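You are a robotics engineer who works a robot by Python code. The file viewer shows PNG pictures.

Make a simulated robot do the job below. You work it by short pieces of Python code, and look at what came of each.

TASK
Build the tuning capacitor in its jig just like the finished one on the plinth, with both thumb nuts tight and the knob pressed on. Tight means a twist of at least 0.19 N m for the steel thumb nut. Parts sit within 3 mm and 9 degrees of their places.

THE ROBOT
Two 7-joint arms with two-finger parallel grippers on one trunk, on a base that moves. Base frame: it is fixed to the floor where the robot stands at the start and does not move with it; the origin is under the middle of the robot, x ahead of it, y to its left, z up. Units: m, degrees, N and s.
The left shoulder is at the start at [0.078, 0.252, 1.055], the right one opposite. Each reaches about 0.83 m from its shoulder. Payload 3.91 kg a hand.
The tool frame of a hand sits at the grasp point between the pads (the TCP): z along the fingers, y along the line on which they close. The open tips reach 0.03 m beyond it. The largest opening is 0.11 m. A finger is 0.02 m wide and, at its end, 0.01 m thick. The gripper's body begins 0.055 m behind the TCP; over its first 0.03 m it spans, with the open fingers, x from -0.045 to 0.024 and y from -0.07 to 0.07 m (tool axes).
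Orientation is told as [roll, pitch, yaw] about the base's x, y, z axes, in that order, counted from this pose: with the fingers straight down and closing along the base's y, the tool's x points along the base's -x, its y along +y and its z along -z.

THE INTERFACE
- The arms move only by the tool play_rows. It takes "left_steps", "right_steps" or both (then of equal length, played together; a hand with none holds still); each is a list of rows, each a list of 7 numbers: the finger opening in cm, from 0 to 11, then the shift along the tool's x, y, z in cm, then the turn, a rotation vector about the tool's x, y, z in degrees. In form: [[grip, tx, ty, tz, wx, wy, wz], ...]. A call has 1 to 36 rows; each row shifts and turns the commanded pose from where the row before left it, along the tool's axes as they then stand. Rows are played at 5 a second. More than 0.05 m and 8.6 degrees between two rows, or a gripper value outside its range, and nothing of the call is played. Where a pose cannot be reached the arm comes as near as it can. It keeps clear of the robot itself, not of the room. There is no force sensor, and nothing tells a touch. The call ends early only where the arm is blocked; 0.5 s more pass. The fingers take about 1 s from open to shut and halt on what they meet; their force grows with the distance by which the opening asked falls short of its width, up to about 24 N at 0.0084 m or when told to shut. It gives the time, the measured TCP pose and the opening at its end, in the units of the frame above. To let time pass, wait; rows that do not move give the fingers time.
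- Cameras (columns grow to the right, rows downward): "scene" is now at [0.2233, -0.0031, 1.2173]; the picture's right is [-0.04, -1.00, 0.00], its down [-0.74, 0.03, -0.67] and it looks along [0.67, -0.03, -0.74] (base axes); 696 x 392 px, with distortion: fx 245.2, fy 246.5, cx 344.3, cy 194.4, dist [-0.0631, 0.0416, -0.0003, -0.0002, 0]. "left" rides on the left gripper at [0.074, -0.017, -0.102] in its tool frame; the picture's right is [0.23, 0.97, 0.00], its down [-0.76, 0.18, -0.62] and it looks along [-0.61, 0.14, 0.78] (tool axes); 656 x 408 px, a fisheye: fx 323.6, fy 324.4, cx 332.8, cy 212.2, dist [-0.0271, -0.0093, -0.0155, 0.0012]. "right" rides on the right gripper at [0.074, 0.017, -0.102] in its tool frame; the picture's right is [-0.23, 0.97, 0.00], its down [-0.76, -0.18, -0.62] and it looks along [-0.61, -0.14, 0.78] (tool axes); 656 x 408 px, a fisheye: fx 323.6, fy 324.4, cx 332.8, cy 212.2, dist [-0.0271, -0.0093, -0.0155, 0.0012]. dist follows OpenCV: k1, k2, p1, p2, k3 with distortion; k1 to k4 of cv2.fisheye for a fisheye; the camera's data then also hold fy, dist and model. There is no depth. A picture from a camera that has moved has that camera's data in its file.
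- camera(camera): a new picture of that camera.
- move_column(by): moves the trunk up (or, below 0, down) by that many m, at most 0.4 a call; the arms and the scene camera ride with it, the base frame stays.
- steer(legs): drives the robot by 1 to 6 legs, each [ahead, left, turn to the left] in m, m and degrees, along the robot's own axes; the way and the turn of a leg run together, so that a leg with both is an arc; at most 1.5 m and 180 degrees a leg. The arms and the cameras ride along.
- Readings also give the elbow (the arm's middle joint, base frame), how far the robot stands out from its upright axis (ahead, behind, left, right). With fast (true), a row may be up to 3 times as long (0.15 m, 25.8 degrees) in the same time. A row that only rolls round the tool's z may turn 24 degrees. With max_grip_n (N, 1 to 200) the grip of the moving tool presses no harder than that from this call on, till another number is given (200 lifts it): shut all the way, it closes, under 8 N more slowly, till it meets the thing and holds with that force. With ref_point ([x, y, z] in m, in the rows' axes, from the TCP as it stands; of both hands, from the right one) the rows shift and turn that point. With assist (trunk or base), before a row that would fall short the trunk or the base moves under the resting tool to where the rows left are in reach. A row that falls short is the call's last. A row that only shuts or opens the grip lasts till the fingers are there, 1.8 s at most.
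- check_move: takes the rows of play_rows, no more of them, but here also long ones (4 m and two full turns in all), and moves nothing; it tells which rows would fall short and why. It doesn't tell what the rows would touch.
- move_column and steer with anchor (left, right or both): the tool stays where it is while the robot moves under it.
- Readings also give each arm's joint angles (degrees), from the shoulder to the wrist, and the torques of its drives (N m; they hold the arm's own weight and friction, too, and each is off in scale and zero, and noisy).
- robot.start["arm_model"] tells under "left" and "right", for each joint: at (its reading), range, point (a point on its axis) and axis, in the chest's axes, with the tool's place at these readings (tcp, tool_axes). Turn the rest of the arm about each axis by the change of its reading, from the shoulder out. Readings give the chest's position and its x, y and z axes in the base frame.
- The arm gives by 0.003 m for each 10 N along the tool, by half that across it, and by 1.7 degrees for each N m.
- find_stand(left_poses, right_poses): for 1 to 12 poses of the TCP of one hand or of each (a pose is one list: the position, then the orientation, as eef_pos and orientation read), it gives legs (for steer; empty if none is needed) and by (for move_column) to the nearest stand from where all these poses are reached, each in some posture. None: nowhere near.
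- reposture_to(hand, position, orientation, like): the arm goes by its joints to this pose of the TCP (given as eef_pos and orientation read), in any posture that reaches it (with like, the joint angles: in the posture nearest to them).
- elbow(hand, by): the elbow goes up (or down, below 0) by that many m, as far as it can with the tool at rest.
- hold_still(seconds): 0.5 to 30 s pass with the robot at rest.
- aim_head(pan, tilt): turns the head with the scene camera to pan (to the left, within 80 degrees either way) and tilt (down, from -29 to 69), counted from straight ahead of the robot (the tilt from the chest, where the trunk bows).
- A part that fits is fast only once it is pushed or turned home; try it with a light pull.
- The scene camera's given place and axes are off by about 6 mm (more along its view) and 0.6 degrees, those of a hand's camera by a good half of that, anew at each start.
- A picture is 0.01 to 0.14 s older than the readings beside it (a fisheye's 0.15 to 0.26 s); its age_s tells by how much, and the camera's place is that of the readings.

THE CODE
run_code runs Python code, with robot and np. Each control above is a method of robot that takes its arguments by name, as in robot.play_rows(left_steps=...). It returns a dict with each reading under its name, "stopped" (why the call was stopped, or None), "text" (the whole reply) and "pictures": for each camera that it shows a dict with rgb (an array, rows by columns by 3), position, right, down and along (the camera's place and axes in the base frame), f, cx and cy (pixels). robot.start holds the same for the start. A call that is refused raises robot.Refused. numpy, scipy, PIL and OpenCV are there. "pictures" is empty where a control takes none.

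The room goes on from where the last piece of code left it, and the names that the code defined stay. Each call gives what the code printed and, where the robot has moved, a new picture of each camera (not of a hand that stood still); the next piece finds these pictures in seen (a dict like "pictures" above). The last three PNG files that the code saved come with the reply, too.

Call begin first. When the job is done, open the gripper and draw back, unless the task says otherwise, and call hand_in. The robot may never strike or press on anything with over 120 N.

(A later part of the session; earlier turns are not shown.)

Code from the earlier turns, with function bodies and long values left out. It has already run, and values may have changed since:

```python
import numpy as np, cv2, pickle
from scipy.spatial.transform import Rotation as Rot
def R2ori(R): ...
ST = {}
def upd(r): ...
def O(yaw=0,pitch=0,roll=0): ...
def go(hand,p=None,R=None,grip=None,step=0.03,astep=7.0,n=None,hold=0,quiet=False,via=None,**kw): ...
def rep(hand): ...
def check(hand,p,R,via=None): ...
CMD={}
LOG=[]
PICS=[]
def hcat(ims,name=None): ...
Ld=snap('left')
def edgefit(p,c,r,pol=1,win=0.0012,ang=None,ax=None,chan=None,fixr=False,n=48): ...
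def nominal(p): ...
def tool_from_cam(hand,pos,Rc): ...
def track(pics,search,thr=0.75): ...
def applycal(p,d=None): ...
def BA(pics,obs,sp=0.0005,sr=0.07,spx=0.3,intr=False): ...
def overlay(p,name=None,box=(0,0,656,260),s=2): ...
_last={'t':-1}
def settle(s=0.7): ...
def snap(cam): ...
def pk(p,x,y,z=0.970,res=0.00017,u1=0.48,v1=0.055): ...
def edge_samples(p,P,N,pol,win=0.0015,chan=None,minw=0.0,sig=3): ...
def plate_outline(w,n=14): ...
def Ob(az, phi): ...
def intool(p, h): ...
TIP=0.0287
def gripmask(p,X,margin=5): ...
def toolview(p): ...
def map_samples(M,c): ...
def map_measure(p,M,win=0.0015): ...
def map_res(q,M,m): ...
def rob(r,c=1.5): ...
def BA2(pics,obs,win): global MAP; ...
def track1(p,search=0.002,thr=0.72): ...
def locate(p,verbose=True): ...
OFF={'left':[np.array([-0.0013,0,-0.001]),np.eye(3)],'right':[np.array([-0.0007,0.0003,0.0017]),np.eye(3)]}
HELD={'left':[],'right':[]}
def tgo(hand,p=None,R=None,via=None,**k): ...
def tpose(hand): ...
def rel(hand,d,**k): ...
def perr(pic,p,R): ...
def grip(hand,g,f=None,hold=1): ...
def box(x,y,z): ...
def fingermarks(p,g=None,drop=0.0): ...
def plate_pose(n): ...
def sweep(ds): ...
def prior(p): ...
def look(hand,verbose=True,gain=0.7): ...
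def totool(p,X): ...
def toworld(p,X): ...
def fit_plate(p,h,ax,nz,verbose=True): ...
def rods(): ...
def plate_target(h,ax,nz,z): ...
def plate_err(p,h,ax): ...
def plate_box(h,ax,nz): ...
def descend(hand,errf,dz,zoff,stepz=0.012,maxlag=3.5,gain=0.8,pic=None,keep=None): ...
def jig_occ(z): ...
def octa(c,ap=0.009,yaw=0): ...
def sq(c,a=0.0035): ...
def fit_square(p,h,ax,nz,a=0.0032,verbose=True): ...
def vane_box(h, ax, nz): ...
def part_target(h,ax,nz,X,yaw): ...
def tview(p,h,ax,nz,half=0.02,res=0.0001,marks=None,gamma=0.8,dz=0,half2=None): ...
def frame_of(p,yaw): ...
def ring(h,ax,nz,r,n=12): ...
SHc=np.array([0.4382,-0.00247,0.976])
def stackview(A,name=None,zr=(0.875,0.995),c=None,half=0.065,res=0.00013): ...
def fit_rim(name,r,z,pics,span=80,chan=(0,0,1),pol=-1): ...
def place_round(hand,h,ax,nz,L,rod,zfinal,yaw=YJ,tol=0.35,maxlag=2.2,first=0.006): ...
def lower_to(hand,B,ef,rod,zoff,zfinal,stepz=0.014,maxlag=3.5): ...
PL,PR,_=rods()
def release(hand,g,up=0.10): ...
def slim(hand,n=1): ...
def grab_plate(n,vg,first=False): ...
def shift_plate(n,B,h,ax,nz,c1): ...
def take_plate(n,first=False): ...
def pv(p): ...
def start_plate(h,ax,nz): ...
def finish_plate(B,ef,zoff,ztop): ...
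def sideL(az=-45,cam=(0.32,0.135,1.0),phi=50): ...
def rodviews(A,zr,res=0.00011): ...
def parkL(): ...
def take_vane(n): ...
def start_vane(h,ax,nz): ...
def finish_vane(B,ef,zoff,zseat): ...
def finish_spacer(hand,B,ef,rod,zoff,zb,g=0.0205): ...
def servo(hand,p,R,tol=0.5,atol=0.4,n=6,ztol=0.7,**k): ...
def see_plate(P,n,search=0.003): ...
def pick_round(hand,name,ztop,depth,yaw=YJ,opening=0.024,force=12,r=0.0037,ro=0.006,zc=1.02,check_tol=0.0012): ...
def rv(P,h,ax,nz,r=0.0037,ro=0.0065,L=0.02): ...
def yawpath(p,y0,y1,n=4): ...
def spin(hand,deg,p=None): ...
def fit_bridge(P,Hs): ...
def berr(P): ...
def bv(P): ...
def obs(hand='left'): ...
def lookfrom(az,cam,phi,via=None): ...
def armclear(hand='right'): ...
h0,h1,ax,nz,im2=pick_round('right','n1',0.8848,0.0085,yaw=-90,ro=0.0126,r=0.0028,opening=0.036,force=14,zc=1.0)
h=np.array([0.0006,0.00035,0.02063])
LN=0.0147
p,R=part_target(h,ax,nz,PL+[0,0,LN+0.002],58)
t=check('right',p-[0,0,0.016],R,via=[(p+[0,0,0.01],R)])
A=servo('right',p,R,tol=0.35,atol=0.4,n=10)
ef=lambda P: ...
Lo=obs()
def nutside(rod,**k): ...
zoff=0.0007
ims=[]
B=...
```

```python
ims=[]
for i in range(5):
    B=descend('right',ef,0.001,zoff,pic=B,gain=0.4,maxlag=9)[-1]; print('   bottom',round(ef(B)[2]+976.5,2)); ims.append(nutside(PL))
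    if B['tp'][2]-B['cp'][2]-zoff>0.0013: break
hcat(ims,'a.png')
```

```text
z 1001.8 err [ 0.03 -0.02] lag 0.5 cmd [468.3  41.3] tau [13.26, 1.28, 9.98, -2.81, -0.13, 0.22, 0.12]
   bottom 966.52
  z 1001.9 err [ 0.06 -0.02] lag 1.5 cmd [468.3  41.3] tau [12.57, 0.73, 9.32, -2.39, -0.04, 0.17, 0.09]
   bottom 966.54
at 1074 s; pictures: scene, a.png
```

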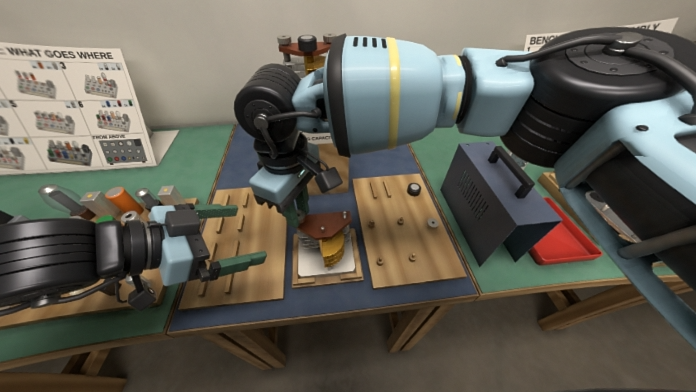

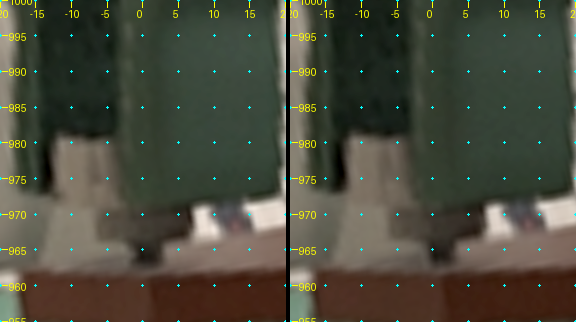

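```python
def turn_step(hand,deg,h,dz=0.0,dxy=(0,0)):
    c=CMD[hand]; up=OFF[hand][1].T@np.array([0,0,1.]); R1=Rot.from_rotvec(up*np.radians(deg)).as_matrix()@c['R']
    p1=c['p']+c['R']@h-R1@h+np.array([dxy[0],dxy[1],dz])
    go(hand,p1,R1,astep=8.0,quiet=True)
def tau7(hand='right',n=4):
    v=[ST[hand+'_joint torques'][6]]
    for i in range(n-1): upd(robot.hold_still(seconds=0.5)); v.append(ST[hand+'_joint torques'][6])
    _last['t']=ST['time']; return float(np.mean(v))
def yawof(P): return R2ori(P['tR'])[2]
def screw(hand,total,step,h,zoff,push=0.0012,t0=0.10,tmax=0.12,ims=None):
    done=0; dz=0
    while done<total-1e-6:
        turn_step(hand,-step,h,dz); done+=step; P=look(hand,False,gain=0); lag=P['tp'][2]-P['cp'][2]-zoff
        t=P['tau'][6]-t0
        print('  turned',done,'q7',P['q'][6],'bottom',round(ef(P)[2]+976.5,2),'xy',ef(P)[:2].round(1),'lag',round(lag*1000,1),'tau',P['tau'],'g',P['grip'])
        dz=-0.6*np.clip(push-lag,-0.001,0.001)
        if abs(t)>tmax or P['q'][6]>168-step: break
    return P
B=screw('right',320,20,h,zoff)
hcat([nutside(PL),tview(B,h,ax,nz,0.016,0.0001,marks=np.vstack([ring(h,ax,nz,0.0032),ring(h,ax,nz,0.0122)]),gamma=0.7)],'a.png')
```

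```text
turned 20 q7 -137.9 bottom 966.43 xy [-0.  -0.1] lag 1.4 tau [11.42, 0.55, 8.18, -0.98, 0.51, 0.36, 0.14] g 0.0232
  turned 40 q7 -118.2 bottom 966.21 xy [ 0.1 -0.1] lag 1.1 tau [11.37, 1.11, 7.68, -1.66, 0.4, 0.7, 0.13] g 0.0232
  turned 60 q7 -98.0 bottom 965.74 xy [-0.1 -0.3] lag 0.7 tau [11.7, 1.0, 8.01, -1.74, 0.38, 0.58, 0.13] g 0.0232
  turned 80 q7 -78.7 bottom 965.92 xy [-0.1  0.1] lag 1.2 tau [11.58, 1.47, 7.79, -2.07, 0.44, 0.6, 0.12] g 0.0232
  turned 100 q7 -59.0 bottom 965.81 xy [0.  0.1] lag 1.1 tau [11.8, 1.67, 7.52, -2.88, -0.06, 0.63, 0.14] g 0.0232
  turned 120 q7 -39.2 bottom 965.25 xy [0.1 0.1] lag 0.6 tau [11.7, 1.76, 7.4, -2.87, 0.02, 0.59, 0.11] g 0.0232
  turned 140 q7 -19.4 bottom 965.25 xy [-0.1  0.1] lag 1.0 tau [11.82, 1.75, 7.75, -2.59, 0.34, 0.66, 0.11] g 0.0232
  turned 160 q7 -0.1 bottom 965.44 xy [0.  0.3] lag 1.3 tau [11.71, 1.13, 8.04, -2.68, 0.31, 0.23, 0.14] g 0.0232
  turned 180 q7 19.4 bottom 965.21 xy [-0.2  0.1] lag 1.0 tau [11.74, 1.31, 7.94, -3.01, 0.28, 0.25, 0.12] g 0.0232
  turned 200 q7 38.7 bottom 964.87 xy [-0.4 -0.2] lag 0.8 tau [11.62, 1.32, 8.17, -3.15, 0.32, 0.19, 0.14] g 0.0232
  turned 220 q7 57.4 bottom 964.79 xy [-0.4 -0.3] lag 1.0 tau [11.34, 1.52, 7.38, -3.56, 0.31, 0.33, 0.13] g 0.0232
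  turned 240 q7 76.2 bottom 964.98 xy [-0.2 -0.1] lag 1.3 tau [11.34, 1.75, 7.3, -3.67, 0.26, 0.29, 0.14] g 0.0232
  turned 260 q7 94.2 bottom 964.93 xy [-0.5 -0.6] lag 1.2 tau [11.24, 1.89, 6.95, -3.9, 0.28, 0.39, 0.13] g 0.0232
  turned 280 q7 111.9 bottom 964.59 xy [-0.6 -0.4] lag 0.9 tau [11.24, 2.62, 6.09, -5.06, 0.03, 0.28, 0.13] g 0.0232
  turned 300 q7 130.1 bottom 964.18 xy [-0.7 -0.1] lag 0.7 tau [11.61, 3.2, 5.26, -6.19, -0.38, 0.11, 0.08] g 0.0232
  turned 320 q7 147.5 bottom 964.37 xy [-0.6 -0.1] lag 1.2 tau [11.53, 3.38, 4.76, -6.64, -0.35, 0.08, 0.11] g 0.0232
at 1100 s; pictures: scene, right, a.png
```

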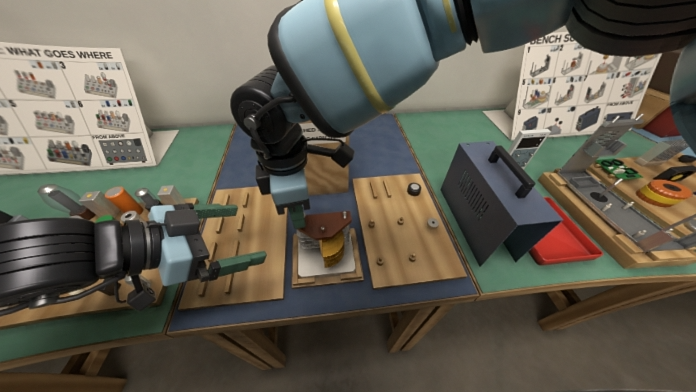

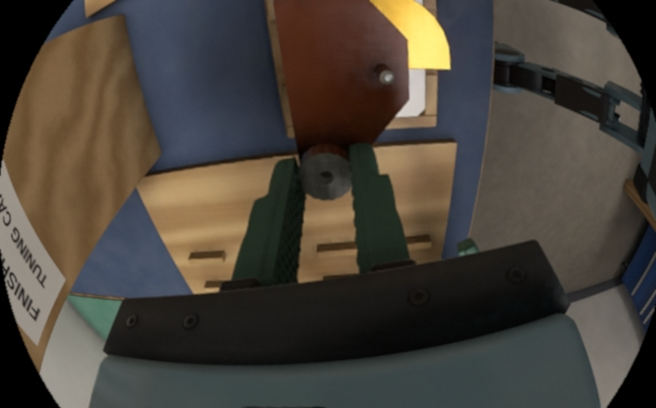

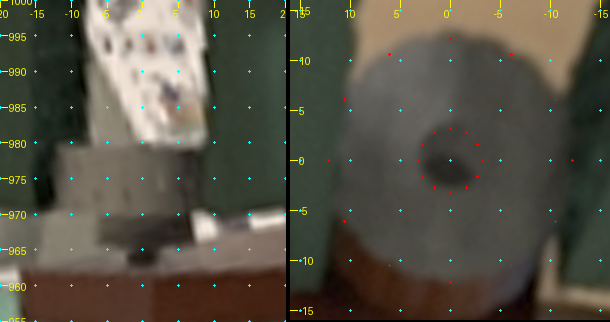

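```python
def regrip(hand,rod,ztop,back,force):
    print('  open',grip(hand,0.033,hold=2)); HELD[hand]=[]
    hh=np.array([0,0.00035,TIP-0.0085])
    n=int(np.ceil(back/60))
    for i in range(n): spin(hand,back/n)
    P=look(hand,False,gain=1); yaw=yawof(P); R=O(yaw); c=np.array([rod[0],rod[1],ztop])
    A=servo(hand,c-R@hh,R,tol=0.45,atol=0.4,n=6,ztol=0.8)
    zoff=(OFF[hand][0][2]+A['tp'][2]-A['cp'][2])/2; t0=tau7(hand)
    ax,nz=frame_of(A,yaw); hm=totool(A,c)
    h1,rf,e=edgefit(toolview(A),hm,0.0122,pol=0,ax=(ax,np.cross(nz,ax)),ang=(120,240),fixr=True,n=20); print('  nut in tool',(hm*1000).round(2),'rim',(h1*1000).round(2))
    print('  grip',grip(hand,0.0,force),'t0',round(t0,3),'zoff',round(zoff*1000,1),A['q'])
    HELD[hand]=[np.vstack([ring(hm,ax,nz,0.0135),ring(hm-0.01*nz,ax,nz,0.0135)])]
    return hm,ax,nz,zoff,t0
h,ax,nz,zoff,t0=regrip('right',PL,0.9802,300,16)
B=screw('right',260,20,h,zoff,push=0.0003,t0=t0,tmax=0.10)
hcat([nutside(PL),tview(B,h,ax,nz,0.016,0.0001,marks=np.vstack([ring(h,ax,nz,0.0032),ring(h,ax,nz,0.0122)]),gamma=0.7)],'a.png')
```

```text
open 0.0332
  servo 2 err [ 0.07  0.03 -0.03] [0.13 0.11 0.04] sd [0.12 0.1  0.14] n 63 
  nut in tool [ 0.07  0.31 20.17] rim [ 0.62  0.46 20.17]
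  grip 0.0238 t0 0.098 zoff 0.3 [123.7, 6.2, -98.0, 87.6, -79.7, 83.6, -137.8]
  turned 20 q7 -117.6 bottom 965.29 xy [0.1 0.2] lag -0.2 tau [13.81, 0.59, 11.67, -1.95, 0.36, 0.26, 0.03] g 0.0238
  turned 40 q7 -98.1 bottom 965.44 xy [-0.3 -0.1] lag 0.2 tau [13.45, 0.36, 11.05, -3.03, -0.01, -0.33, 0.12] g 0.0238
  turned 60 q7 -77.9 bottom 965.1 xy [-0.   0.2] lag -0.1 tau [13.25, 0.43, 11.21, -3.06, 0.08, -0.45, 0.12] g 0.0238
  turned 80 q7 -58.4 bottom 965.0 xy [-0.1  0.1] lag 0.1 tau [13.19, 1.34, 10.16, -3.29, -0.04, 0.13, 0.09] g 0.0238
  turned 100 q7 -38.8 bottom 965.07 xy [-0.1  0.1] lag 0.3 tau [13.36, 0.82, 10.92, -4.05, -0.01, -0.32, 0.1] g 0.0238
  turned 120 q7 -19.4 bottom 965.28 xy [-0.3  0.1] lag 0.5 tau [13.13, 1.48, 9.91, -3.74, -0.08, 0.16, 0.06] g 0.0238
  turned 140 q7 0.6 bottom 965.39 xy [-0.   0.1] lag 0.5 tau [13.18, 1.4, 9.95, -4.07, -0.05, 0.11, 0.08] g 0.0239
  turned 160 q7 19.5 bottom 965.28 xy [0.1 0.5] lag 0.3 tau [13.93, 1.92, 10.54, -4.48, -0.07, 0.19, 0.05] g 0.0238
  turned 180 q7 38.9 bottom 964.7 xy [-0.3  0.1] lag -0.3 tau [13.4, 1.85, 10.56, -3.95, 0.28, 0.24, 0.08] g 0.0236
  turned 200 q7 57.7 bottom 964.97 xy [-0.   0.7] lag 0.3 tau [13.58, 2.53, 10.0, -5.27, -0.05, 0.17, 0.07] g 0.0234
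  turned 220 q7 76.7 bottom 965.46 xy [ 0.4 -0.3] lag 0.8 tau [13.51, 2.75, 8.74, -5.28, -0.09, 0.62, 0.04] g 0.0233
  turned 240 q7 95.9 bottom 965.09 xy [-0.4 -0.1] lag 0.1 tau [13.59, 2.92, 9.39, -6.18, -0.13, 0.15, 0.06] g 0.0233
  turned 260 q7 113.7 bottom 965.18 xy [-0.2 -0.3] lag 0.3 tau [12.66, 2.71, 7.85, -5.79, -0.12, 0.16, 0.08] g 0.0233
at 1136 s; pictures: scene, right, a.png
```

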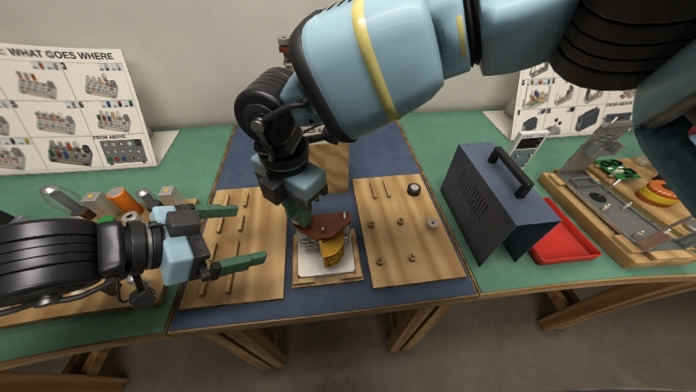

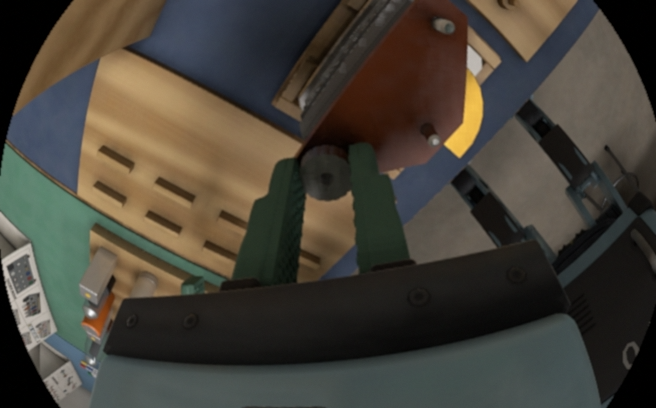

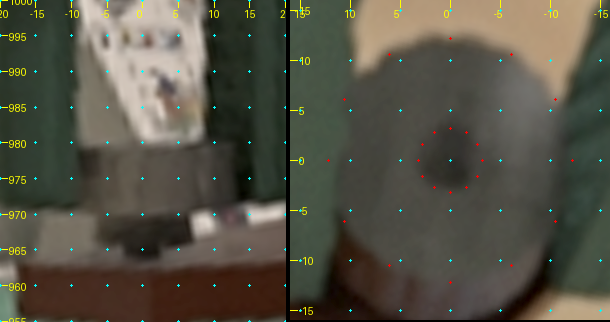

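```python
def screw(hand,total,step,h,zoff,push=0.0003,t0=0.10,tmax=0.12):
    done=0; dz=0; T=[]; Z=[]; hit=False
    while done<total-1e-6:
        turn_step(hand,-step,h,dz); done+=step; P=look(hand,False,gain=0); lag=P['tp'][2]-P['cp'][2]-zoff
        t=P['tau'][6]-t0; T.append(round(t,2)); Z.append(round(float(ef(P)[2]+976.5),1))
        dz=-0.6*np.clip(push-lag,-0.001,0.001)
        if abs(t)>tmax: hit=True; break
        if P['q'][6]>168-step: break
    print('  turned',done,'q7',P['q'][6],'tau7',[float(x) for x in T],'z',Z,'g',P['grip'])
    return P,hit
ims=[]
for k in range(2):
    back=ST['right_joint angles'][6]+142
    h,ax,nz,zoff,t0=regrip('right',PL,0.9792-0.0007*k,back,16); ims.append(nutside(PL))
    B,hit=screw('right',260,20,h,zoff,push=0.0005,t0=t0,tmax=0.12); ims.append(nutside(PL))
    if hit: break
hcat(ims,'a.png')
```

```text
open 0.0335
  servo 3 err [-0.17 -0.18 -0.08] [ 0.05 -0.05 -0.09] sd [0.13 0.1  0.13] n 51 
  nut in tool [-0.22  0.41 20.12] rim [ 0.06  0.6  20.12]
  grip 0.0234 t0 0.095 zoff 0.1 [123.8, 6.2, -98.4, 87.8, -79.8, 83.1, -133.0]
  turned 260 q7 119.0 tau7 [-0.04, -0.07, -0.07, -0.07, -0.02, -0.04, -0.06, -0.04, -0.07, -0.07, -0.07, -0.04, -0.06] z [964.5, 964.4, 964.3, 964.7, 964.3, 964.6, 965.1, 964.5, 964.3, 964.2, 964.4, 964.2, 964.3] g 0.0235
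  open 0.0333
  servo 0 err [0.28 0.24 0.52] [-0.15  0.07  0.04] sd [0.11 0.1  0.12] n 52 
  nut in tool [ 0.32  0.34 20.72] rim [ 0.49  0.28 20.72]
  grip 0.0237 t0 0.105 zoff -0.0 [123.2, 5.9, -98.1, 87.1, -80.1, 83.7, -134.2]
  turned 260 q7 118.7 tau7 [0.01, 0.02, -0.07, 0.0, 0.0, 0.01, 0.07, -0.01, -0.08, 0.01, 0.04, -0.06, -0.05] z [963.4, 963.1, 963.2, 963.0, 963.1, 963.2, 962.8, 962.6, 961.2, 961.7, 961.5, 961.4, 961.6] g 0.0234
at 1204 s; pictures: scene, right, a.png
```

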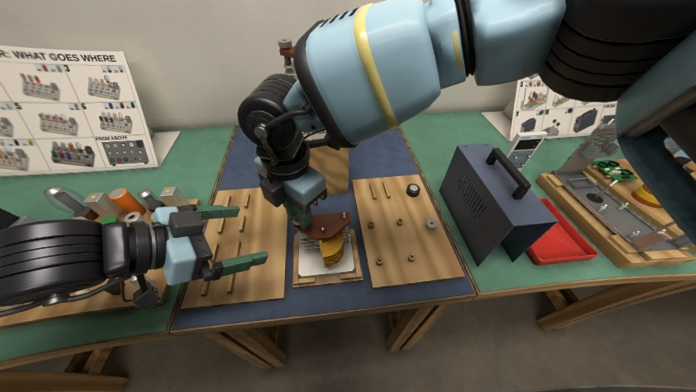

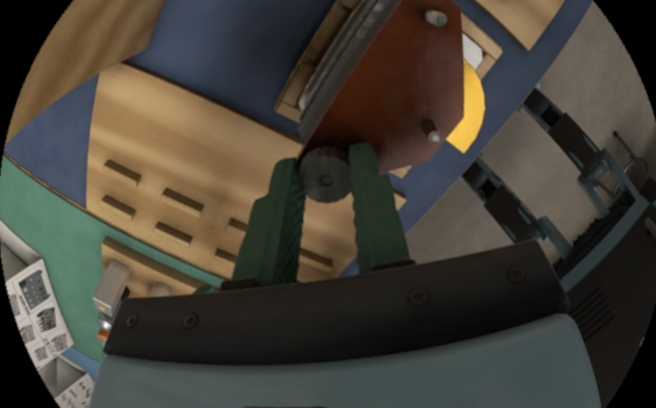

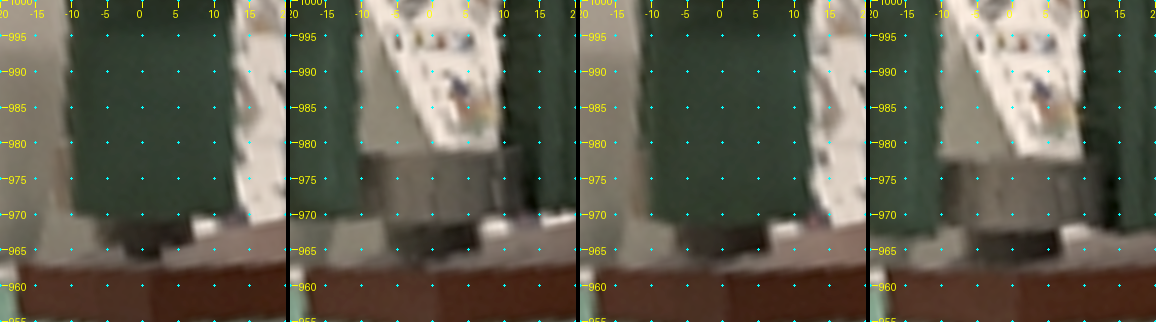

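```python
back=ST['right_joint angles'][6]+142
h,ax,nz,zoff,t0=regrip('right',PL,0.9785,back,200)
B,hit=screw('right',240,10,h,zoff,push=0.0,t0=t0,tmax=0.13)
print(B['tau'],tau7()-t0)
hcat([nutside(PL),tview(B,h,ax,nz,0.016,0.0001,marks=np.vstack([ring(h,ax,nz,0.0032),ring(h,ax,nz,0.0122)]),gamma=0.7)],'a.png')
```

```text
open 0.0333
  servo 4 err [-0.1  -0.32  0.2 ] [ 0.08  0.4  -0.01] sd [0.12 0.1  0.12] n 53 
  nut in tool [-0.36  0.45 20.41] rim [-0.24  0.44 20.41]
  grip 0.0236 t0 0.1 zoff -1.1 [125.0, 6.1, -98.8, 87.5, -78.5, 82.9, -134.6]
  turned 240 q7 97.9 tau7 [0.0, 0.03, -0.03, 0.02, -0.03, -0.05, -0.02, -0.06, -0.03, 0.0, 0.03, 0.03, -0.05, -0.03, -0.05, 0.01, -0.03, 0.01, 0.0, 0.03, 0.03, 0.04, 0.04, 0.05] z [963.9, 963.6, 963.8, 963.3, 963.5, 963.4, 963.8, 963.7, 963.9, 964.0, 963.9, 964.0, 964.1, 964.2, 963.7, 963.7, 963.6, 963.2, 963.4, 963.3, 963.4, 963.5, 963.5, 963.5] g 0.0229
[14.1, 3.4, 8.35, -7.67, -0.63, 0.12, 0.15] 0.04250000000000001
at 1256 s; pictures: scene, right, a.png
```

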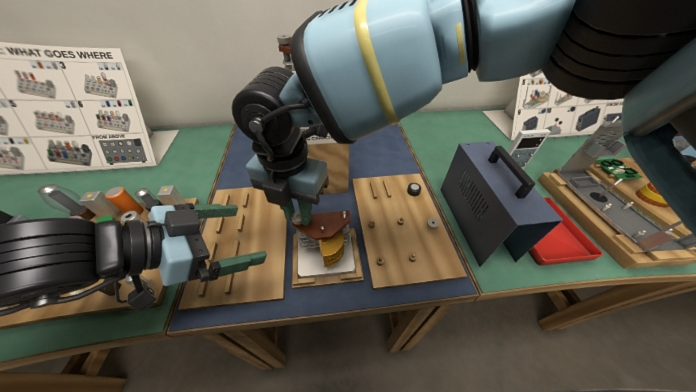

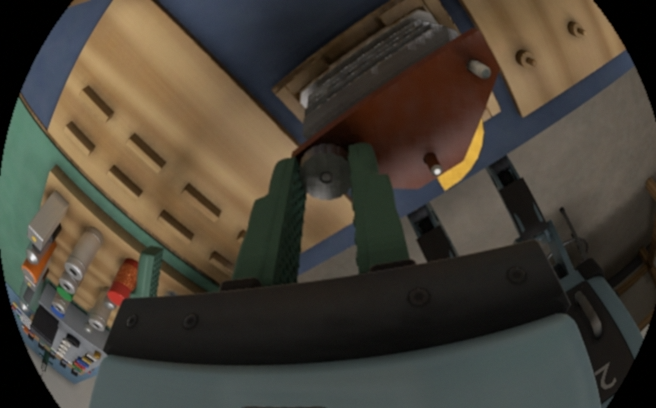

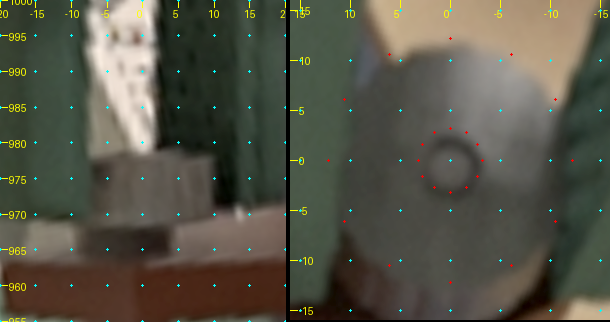

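```python
print(ef(B), PICS[-1]['d'][:3]*1000, PICS[-1]['sd'][:3]*1000)
back=ST['right_joint angles'][6]+142
h,ax,nz,zoff,t0=regrip('right',PL,0.9782,back,200)
B,hit=screw('right',240,10,h,zoff,push=0.0,t0=t0,tmax=0.13)
print(B['tau'],tau7()-t0,ef(B))
hcat([nutside(PL),tview(B,h,ax,nz,0.016,0.0001,marks=np.vstack([ring(h,ax,nz,0.0032),ring(h,ax,nz,0.0122)]),gamma=0.7)],'a.png')
```

```text
[  0.77368056   0.30979952 -12.95089491] [0.7089904  0.00277406 0.2710939 ] [0.25683553 0.47999717 0.45426214]
  open 0.0331
  servo 1 err [-0.41  0.08 -0.58] [0.39 0.06 0.04] sd [0.12 0.09 0.12] n 67 
  nut in tool [-0.23 -0.07 19.62] rim [-0.04 -0.14 19.62]
  grip 0.0239 t0 0.107 zoff -0.3 [124.3, 6.3, -98.5, 87.9, -79.4, 82.8, -134.3]
  turned 240 q7 98.1 tau7 [-0.02, 0.0, 0.02, 0.02, 0.04, 0.03, 0.02, 0.03, 0.03, 0.03, 0.05, 0.0, 0.03, 0.03, 0.0, 0.04, 0.02, 0.04, 0.06, 0.08, 0.08, 0.07, 0.07, 0.08] z [963.4, 963.2, 963.2, 963.0, 962.9, 963.1, 963.2, 963.1, 963.2, 963.2, 963.1, 963.3, 962.9, 962.4, 962.7, 962.0, 961.8, 961.8, 962.0, 961.8, 962.2, 962.2, 962.0, 962.0] g 0.0239
[12.87, 2.18, 9.2, -5.96, 0.03, -0.31, 0.19] 0.06500000000000002 [  0.75212045   0.38957155 -14.46584317]
at 1304 s; pictures: scene, a.png
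```

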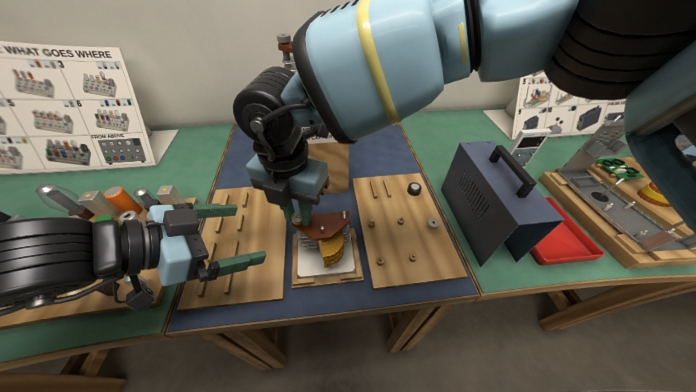

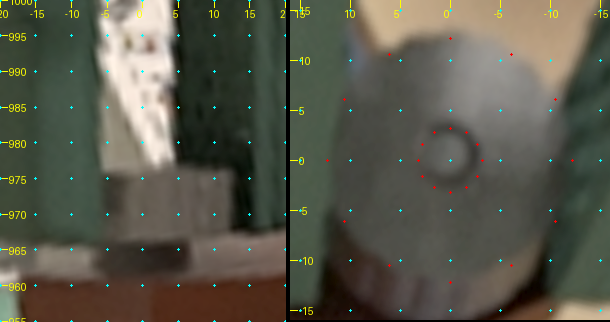

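```python
Ls=[p for p in PICS if p['cam']=='left'][-30:]
for p in Ls[-8:]: print(p['id'],p['t'],(p['tp']*1000).round(1),(p['d'][:3]*1000).round(1),len(p['m'][0]))
hcat([stackview(p,c=PL,half=0.022,zr=(0.87,0.985),res=0.00014) for p in (Ls[-9],Ls[-3],Ls[-2],Ls[-1])],'a.png')
```

```text
632 1100.5 [431.  146.5 991.1] [-0.5  0.2 -0.3] 9
650 1135.9 [431.2 147.2 991.8] [-0.6 -0.  -0.2] 9
656 1150.3 [431.  147.2 991.7] [-0.8 -0.  -0.3] 8
670 1171.9 [430.7 147.2 991.5] [-1.2 -0.  -0.5] 8
673 1183.3 [430.6 147.2 991.4] [-1.3 -0.  -0.5] 8
687 1204.5 [430.7 146.7 991.2] [-0.7  0.2 -0.5] 9
718 1255.6 [432.9 147.1 992. ] [0.7 0.  0.3] 5
746 1303.6 [431.  146.9 991.1] [-0.7 -0.1 -0.2] 9
at 1304 s; pictures: a.png
```

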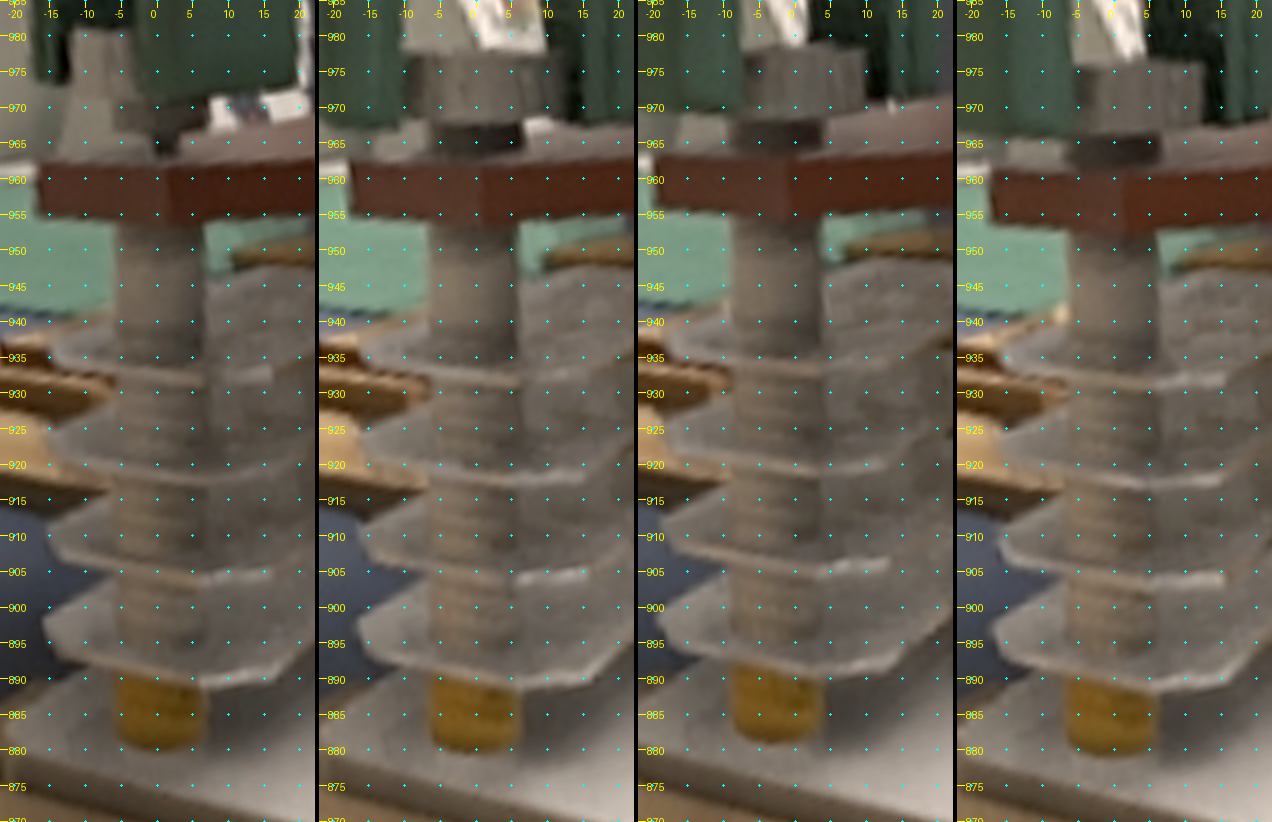

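```python
print(grip('right',0.036,hold=2)); HELD['right']=[]
rel('right',[0,0,0.04],step=0.015); spin('right',ST['right_joint angles'][6]+10)
tgo('right',[0.45,-0.16,1.05],O(-90)); rep('right')
A=lookfrom(-25,(0.285,0.075,1.0),52,via=[([0.42,0.10,1.02],Ob(-45,52))])
if A is None: A=lookfrom(-35,(0.305,0.10,1.005),50,via=[([0.42,0.10,1.02],Ob(-45,52))])
rep('left'); print(A['d'][:3]*1000,len(A['m'][0]))
stackview(A,'a.png',zr=(0.875,0.99),res=0.00012)
```

```text
0.036
R cmd [ 451.2 -156.1 1050.2] meas-cmd [-4.1 -2.6 -1.7] rot [ 0.19 -0.31 -0.47] g 36.0 q [139.2, 38.6, -106.2, 112.1, -72.3, 82.8, -20.5] tau [11.24, -0.97, 9.67, -3.41, -0.08, 0.23, 0.12] chest [0.0403 0.0004 1.1682]
L cmd [407.3  37.7 995. ] meas-cmd [-0.5 -0.6 -0.3] rot [-0.16  0.18 -0.21] g 109.8 q [112.3, 30.3, -99.1, 141.8, -151.3, 84.2, -88.2] tau [14.37, 1.01, 6.07, 0.65, -0.92, -0.05, 0.01] chest [0.0395 0.001  1.1679]
[ 0.08841848 -1.37382422  0.21095173] 11
at 1311 s; pictures: scene, right, left, a.png
```

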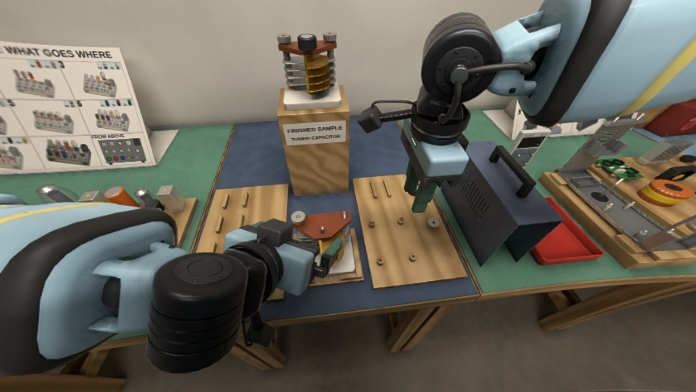

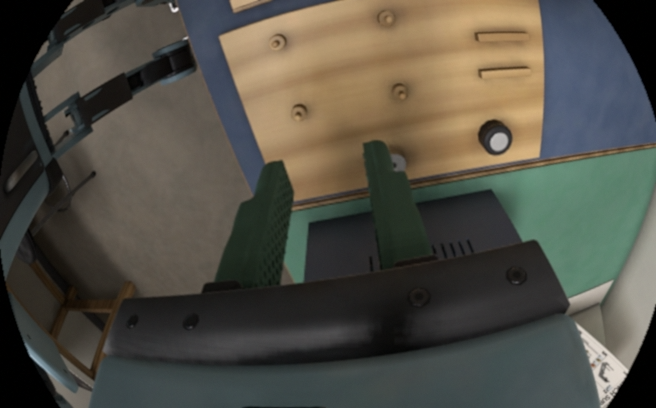

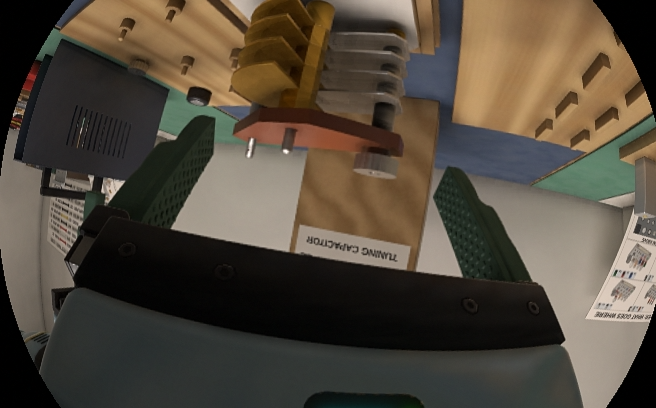

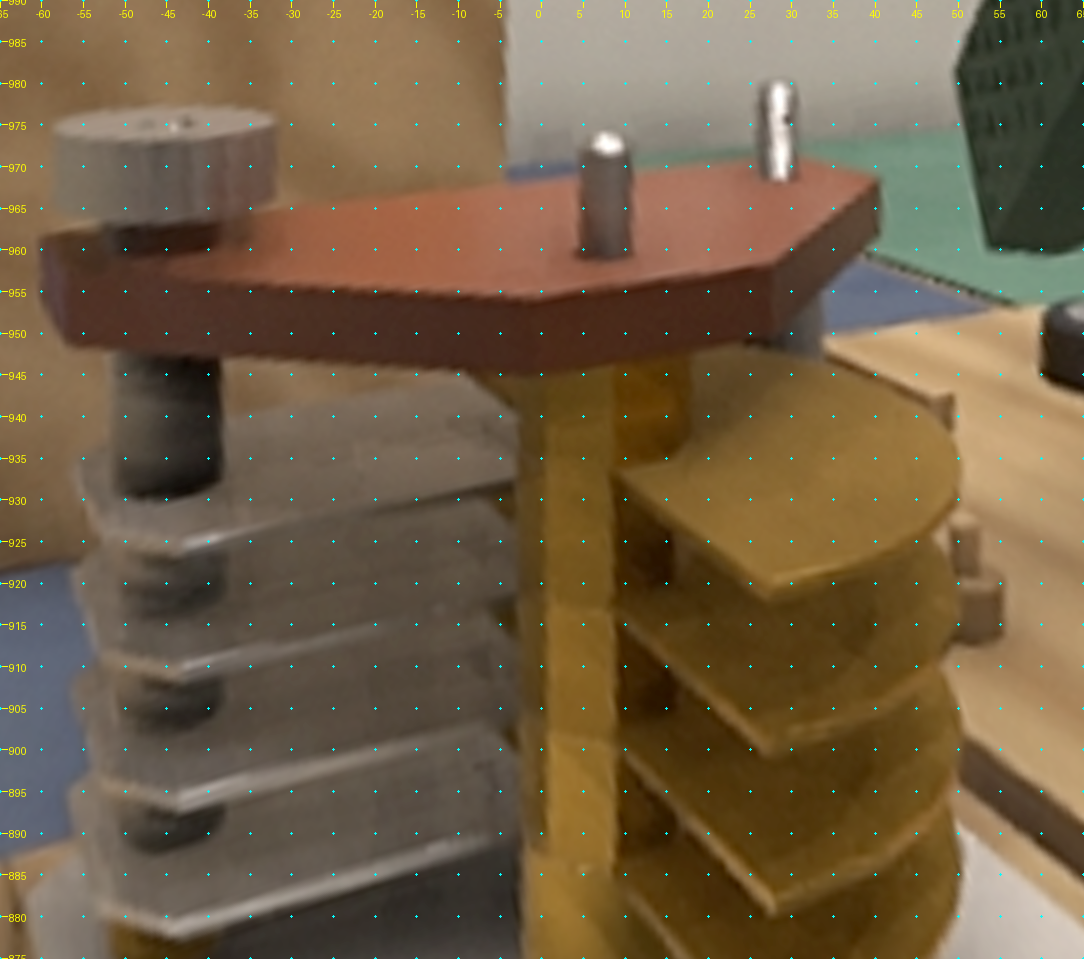

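```python
Lg=[l for l in LOG if l['hand']=='right' and l['t']>1074]
line=[]; 
for l in Lg:
    if line and l['q'][6]<line[-1][0]-30: print([(int(a),b) for a,b in line]); line=[]
    line.append((l['q'][6],l['tau'][6]))
print([(int(a),b) for a,b in line])
hcat([stackview(A,c=c,half=0.018,zr=(0.94,0.985),res=0.0001) for c in (PL,SHc,PR)]+[stackview(Ld,c=(0.705,0.0405),half=0.018,zr=(1.17,1.215),res=0.0001)],'a.png')
```

```text
[(-138, 0.16), (-118, 0.16), (-98, 0.15), (-78, 0.13), (-59, 0.06), (-39, 0.15), (-19, 0.18), (0, 0.15), (19, 0.16), (38, 0.16), (57, 0.18), (76, 0.15), (94, 0.16), (111, 0.16), (130, 0.13), (147, 0.15)]
[(-137, 0.12), (-137, 0.12), (-137, 0.06), (-117, 0.16), (-98, 0.16), (-78, 0.16), (-58, 0.18), (-38, 0.17), (-19, 0.14), (0, 0.19), (19, 0.03), (39, 0.16), (57, 0.04), (76, 0.02), (96, 0.13), (113, 0.04)]
[(-133, 0.08), (-133, 0.05), (-133, 0.12), (-133, 0.04), (-113, 0.07), (-93, 0.13), (-73, 0.14), (-54, 0.04), (-34, 0.15), (-14, 0.16), (4, 0.15), (24, 0.15), (43, 0.15), (62, 0.12), (81, 0.13), (100, 0.14), (119, 0.14)]
[(-134, 0.05), (-114, 0.14), (-94, 0.15), (-74, 0.01), (-54, 0.17), (-35, 0.16), (-15, 0.16), (3, 0.15), (23, 0.14), (42, 0.16), (61, 0.16), (81, 0.17), (100, 0.15), (118, 0.14)]
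[(-134, 0.06), (-134, 0.13), (-134, 0.05), (-134, 0.16), (-134, 0.06), (-125, 0.17), (-114, 0.14), (-105, 0.03), (-95, 0.15), (-85, 0.14), (-75, 0.15), (-65, 0.16), (-55, 0.13), (-45, 0.15), (-35, 0.04), (-26, 0.16), (-16, 0.17), (-6, 0.14), (3, 0.14), (12, 0.13), (22, 0.19), (32, 0.13), (42, 0.08), (51, 0.17), (60, 0.19), (69, 0.19), (79, 0.21), (88, 0.19), (97, 0.18)]
[(-134, 0.13), (-134, 0.12), (-124, 0.19), (-114, 0.19), (-104, 0.19), (-94, 0.18), (-84, 0.2), (-74, 0.2), (-64, 0.19), (-55, 0.22), (-45, 0.19), (-35, 0.19), (-26, 0.19), (-15, 0.2), (-6, 0.17), (3, 0.22), (13, 0.21), (22, 0.23), (32, 0.14), (41, 0.2), (51, 0.25), (61, 0.24), (70, 0.22), (79, 0.26), (89, 0.26), (98, 0.26), (96, 0.07)]
[(-20, 0.12)]
at 1311 s; pictures: a.png
```

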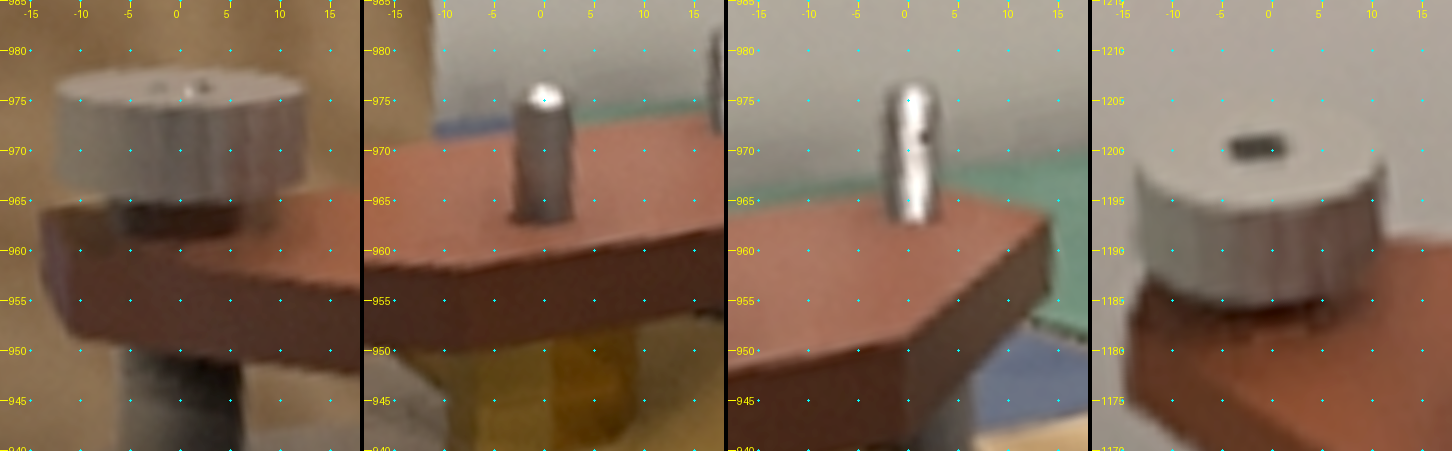

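```python
A=lookfrom(-58,(0.35,0.245,0.985),57,via=[([0.41,0.11,1.02],Ob(-45,52))])
tgo('right',[0.489,-0.228,1.0],O(-90),grip=0.036); look('right',gain=1); armclear()
r=upd(robot.elbow(hand='right',by=0.06)); look('right',gain=1); armclear()
tgo('right',[0.489,-0.247,0.95],O(-90)); look('right',gain=1); armclear(); rep('right')
```

```text
left hand would fall short: row 1, 2, 3 (row 1: joint 4 at its end (1 is at the shoulder); short by 0.019 m and 5.0 degrees; another posture of the arm reaches the last pose; with assist the robot looks for a place from which the rows are in reach)
  loc: edges 46 holes 2 med 0.52 dev [-0.27 -0.08 -0.51] sd [0.12 0.12 0.11] true [ 484.75 -225.94  999.81] [ -0.13  -0.16 -90.02]
  elbow [ 0.3   -0.468  1.235] wrist [ 0.486 -0.226  1.19 ] axis to case 0.191 to handle 0.158
  loc: edges 46 holes 2 med 0.4 dev [-0.64  0.56  0.36] sd [0.11 0.12 0.11] true [ 484.82 -225.86  999.84] [ -0.12  -0.17 -90.01]
  elbow [ 0.295 -0.441  1.301] wrist [ 0.487 -0.227  1.191] axis to case 0.199 to handle 0.177
  loc: edges 44 holes 2 med 0.36 dev [-0.58  0.06  0.97] sd [0.11 0.09 0.09] true [ 488.61 -248.08  949.74] [ -0.1   -0.15 -89.98]
  elbow [ 0.299 -0.466  1.246] wrist [ 0.49  -0.248  1.14 ] axis to case 0.144 to handle 0.121
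R cmd [ 494.4 -245.3  950.4] meas-cmd [-4.9 -2.9 -1.7] rot [-0.21 -0.24 -0.68] g 36.0 q [136.5, 44.5, -124.3, 106.0, -78.9, 68.9, -35.4] tau [12.06, -1.58, 9.78, -2.8, -0.02, 0.15, 0.12] chest [0.0383 0.001  1.1724]
at 1317 s; pictures: scene, right
```

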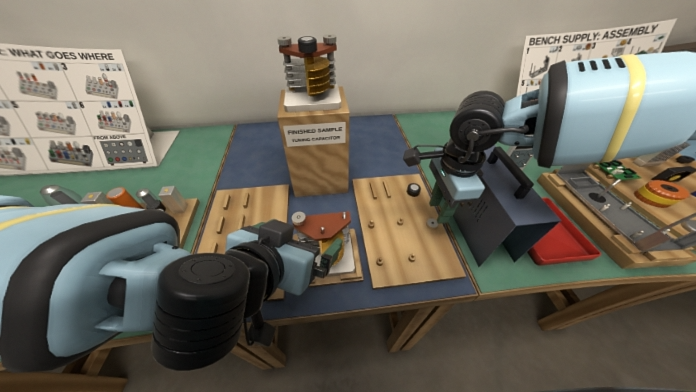

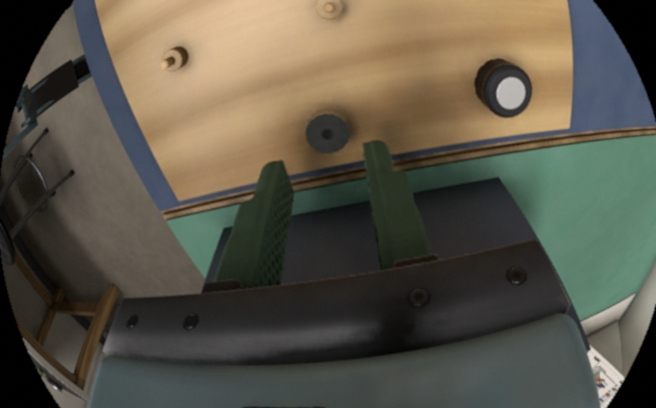

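```python
t=check('left',[0.42,0.06,1.05],Ob(-22,30)); print(t); assert 'every row' in t
tgo('left',[0.42,0.06,1.05],Ob(-22,30))
A=lookfrom(-58,(0.35,0.245,0.985),57,via=[([0.44,0.14,1.04],Ob(-45,35))]); rep('left'); assert A is not None
h0,h1,ax,nz,im2=pick_round('right','n2',0.8846,0.008,yaw=-90,ro=0.0122,r=0.0032,opening=0.036,force=16,zc=0.97); armclear(); rep('right')
im2.save('a.png')
```

```text
every row is in reach
L cmd [432.1 147.8 991. ] meas-cmd [-0.5 -2.1  0.6] rot [-0.09  0.3  -0.4 ] g 109.8 q [100.7, 68.9, -87.6, 135.6, -115.2, 30.2, -163.0] tau [11.89, 2.17, 6.66, 1.14, -0.24, -0.82, 0.03] chest [0.0407 0.0016 1.1644]
  servo 4 err [-0.5  -0.17  0.01] [-0.09  0.11  0.02] sd [0.1  0.1  0.07] n 37 
  seen at [-0.05 -0.16  0.  ] 3.22 0.07
  servo 0 err [-0.32 -0.2  -0.55] [-0.08  0.1   0.06] sd [0.14 0.11 0.09] n 35 
  grip 0.0239
  map [ 0.23  0.75 20.15] fit [ 0.04  0.58 20.15] 3.15 0.1 grip 0.036
  map [ 0.32  0.36 20.43] fit [-0.15  0.15 20.43] 3.2 0.18 grip 0.0239
  map [ 0.32  0.36 20.43] fit [ 0.13 -0.02 20.43] 2.16 0.17 grip 0.0239
  elbow [ 0.304 -0.467  1.224] wrist [ 0.489 -0.248  1.109] axis to case 0.117 to handle 0.096
R cmd [ 493.3 -243.8  921.1] meas-cmd [-4.6 -5.4 -1.7] rot [ 0.28 -0.11 -0.54] g 23.9 q [134.3, 44.8, -124.0, 106.2, -81.4, 67.0, -34.5] tau [12.02, -1.52, 9.79, -2.46, -0.04, 0.11, 0.08] chest [0.0407 0.0016 1.1642]
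at 1333 s; pictures: scene, right, left, a.png
```

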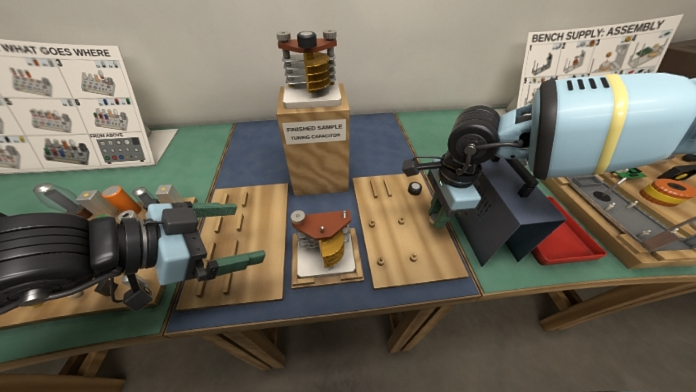

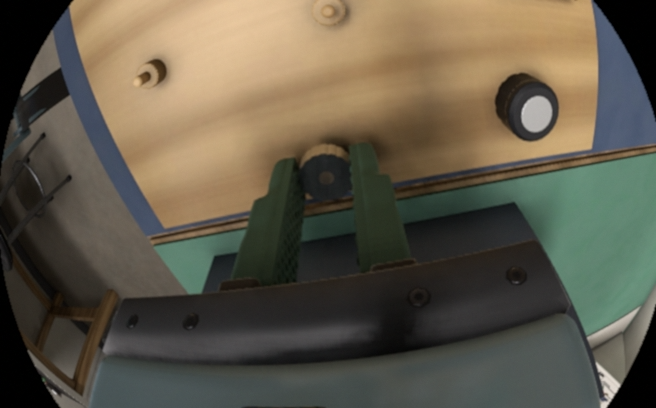

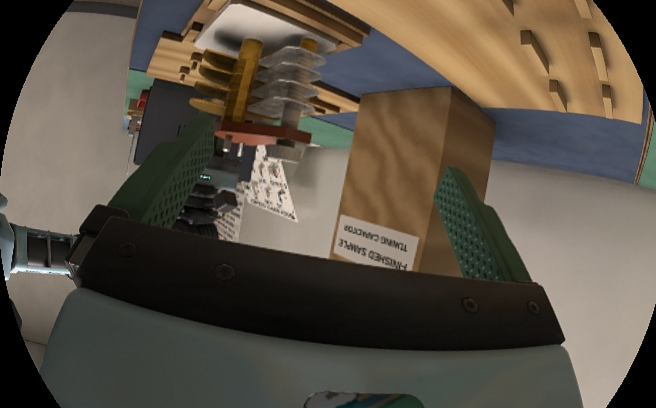

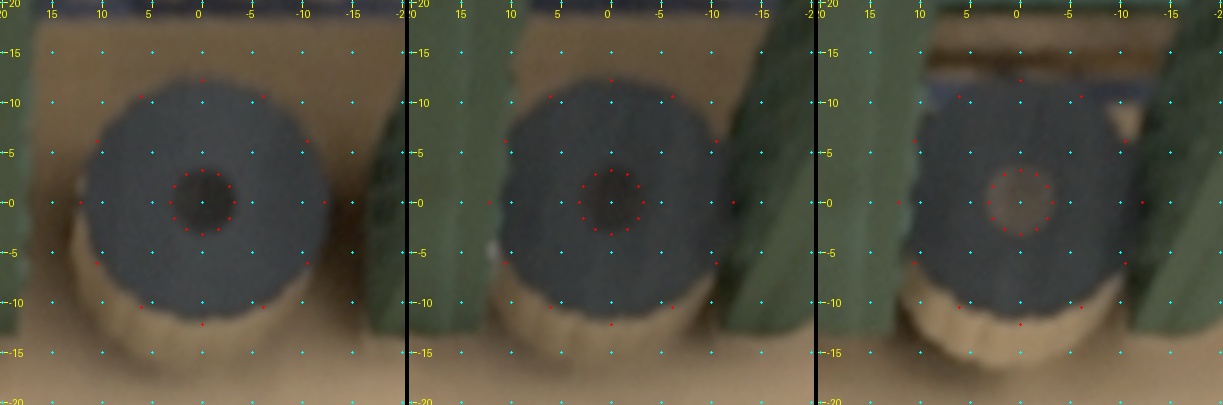

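```python
def rezero(hand):
    CMD[hand]['p'],CMD[hand]['R']=tpose(hand); OFF[hand]=[np.zeros(3),np.eye(3)]
rezero('right')
h=np.array([0.00005,0.00035,0.0204]); LN=0.0143
tgo('right',[0.46,-0.14,1.04],None,via=[([0.489,-0.24,1.0],None)])
spin('right',135); look('right',gain=1)
p,R=part_target(h,ax,nz,PR+[0,0,LN+0.002],45)
t=check('right',p-[0,0,0.016],R,via=[(p+[0,0,0.01],R)]); print(t); assert 'every row' in t
tgo('right',p+[0,0,0.008],R,via=[(p+[0,0,0.02],R)]); look('right',gain=1)
A=servo('right',p,R,tol=0.35,atol=0.4,n=10); rep('right')
ef=lambda P:(toworld(P,h-LN*nz)-PR)*1000
zoff=(OFF['right'][0][2]+A['tp'][2]-A['cp'][2])/2; print(ef(A),zoff); ims=[nutside(PR)]; B=A
for dz in [0.004,0.003,0.003,0.001,0.001,0.001,0.001]:
    B=descend('right',ef,dz,zoff,pic=B,gain=0.4,maxlag=9)[-1]; print('   bottom',round(ef(B)[2]+976.5,2))
    if B['tp'][2]-B['cp'][2]-zoff>0.0015: break
ims.append(nutside(PR)); hcat(ims+[tview(B,h,ax,nz,0.016,0.0001,marks=np.vstack([ring(h,ax,nz,0.0032),ring(h,ax,nz,0.0122)]),gamma=0.7)],'a.png')
```

```text
loc: edges 68 holes 0 med 0.66 dev [ 0.   -0.09  0.2 ] sd [0.15 0.14 0.14] true [ 460.75 -139.77 1039.36] [ 0.05 -0.09 44.66]
every row is in reach
  loc: edges 74 holes 0 med 0.61 dev [-0.13 -0.67  0.52] sd [0.13 0.14 0.14] true [ 467.49  -44.95 1023.19] [-0.22  0.2  45.15]
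  servo 1 err [-0.02 -0.25 -0.36] [ 0.03 -0.2   0.1 ] sd [0.12 0.14 0.12] n 76 
R cmd [ 467.8  -44.4 1011.9] meas-cmd [-0.3  0.4  0.8] rot [ 0.07 -0.42  0.14] g 23.9 q [130.3, 19.8, -100.4, 99.2, -76.5, 83.1, -147.8] tau [13.01, 0.28, 10.4, -3.06, -0.03, 0.16, 0.1] chest [0.0416 0.0015 1.1633]
[ 0.10425506 -0.23685599  1.63824571] 0.0010391681000865294
  z 1007.9 err [0.42 0.26] lag -1.0 cmd [467.7 -44.3] tau [13.12, 0.68, 10.41, -2.99, -0.02, 0.17, 0.08]
   bottom 973.22
  z 1005.4 err [0.31 0.32] lag -0.5 cmd [467.6 -44.4] tau [13.16, 0.32, 10.49, -2.94, -0.02, 0.17, 0.09]
   bottom 970.66
  z 1002.3 err [0.45 0.24] lag -0.6 cmd [467.5 -44.5] tau [13.3, 0.65, 10.56, -2.96, -0.06, 0.14, 0.11]
   bottom 967.59
  z 1001.3 err [0.35 0.4 ] lag -0.5 cmd [467.3 -44.6] tau [13.04, 0.49, 10.3, -3.04, -0.08, 0.11, 0.07]
   bottom 966.65
  z 1001.3 err [0.13 0.31] lag 0.4 cmd [467.1 -44.8] tau [11.51, 0.34, 8.18, -1.33, 0.45, 0.6, 0.06]
   bottom 966.56
  z 1001.3 err [0.12 0.27] lag 1.5 cmd [467.1 -44.9] tau [11.58, 0.4, 8.41, -1.31, 0.42, 0.55, 0.08]
   bottom 966.64
  z 1000.8 err [-0.12  0.06] lag 1.9 cmd [467. -45.] tau [11.17, 0.5, 7.63, -2.28, -0.04, 0.42, 0.03]
   bottom 966.07
at 1351 s; pictures: scene, right, a.png
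```

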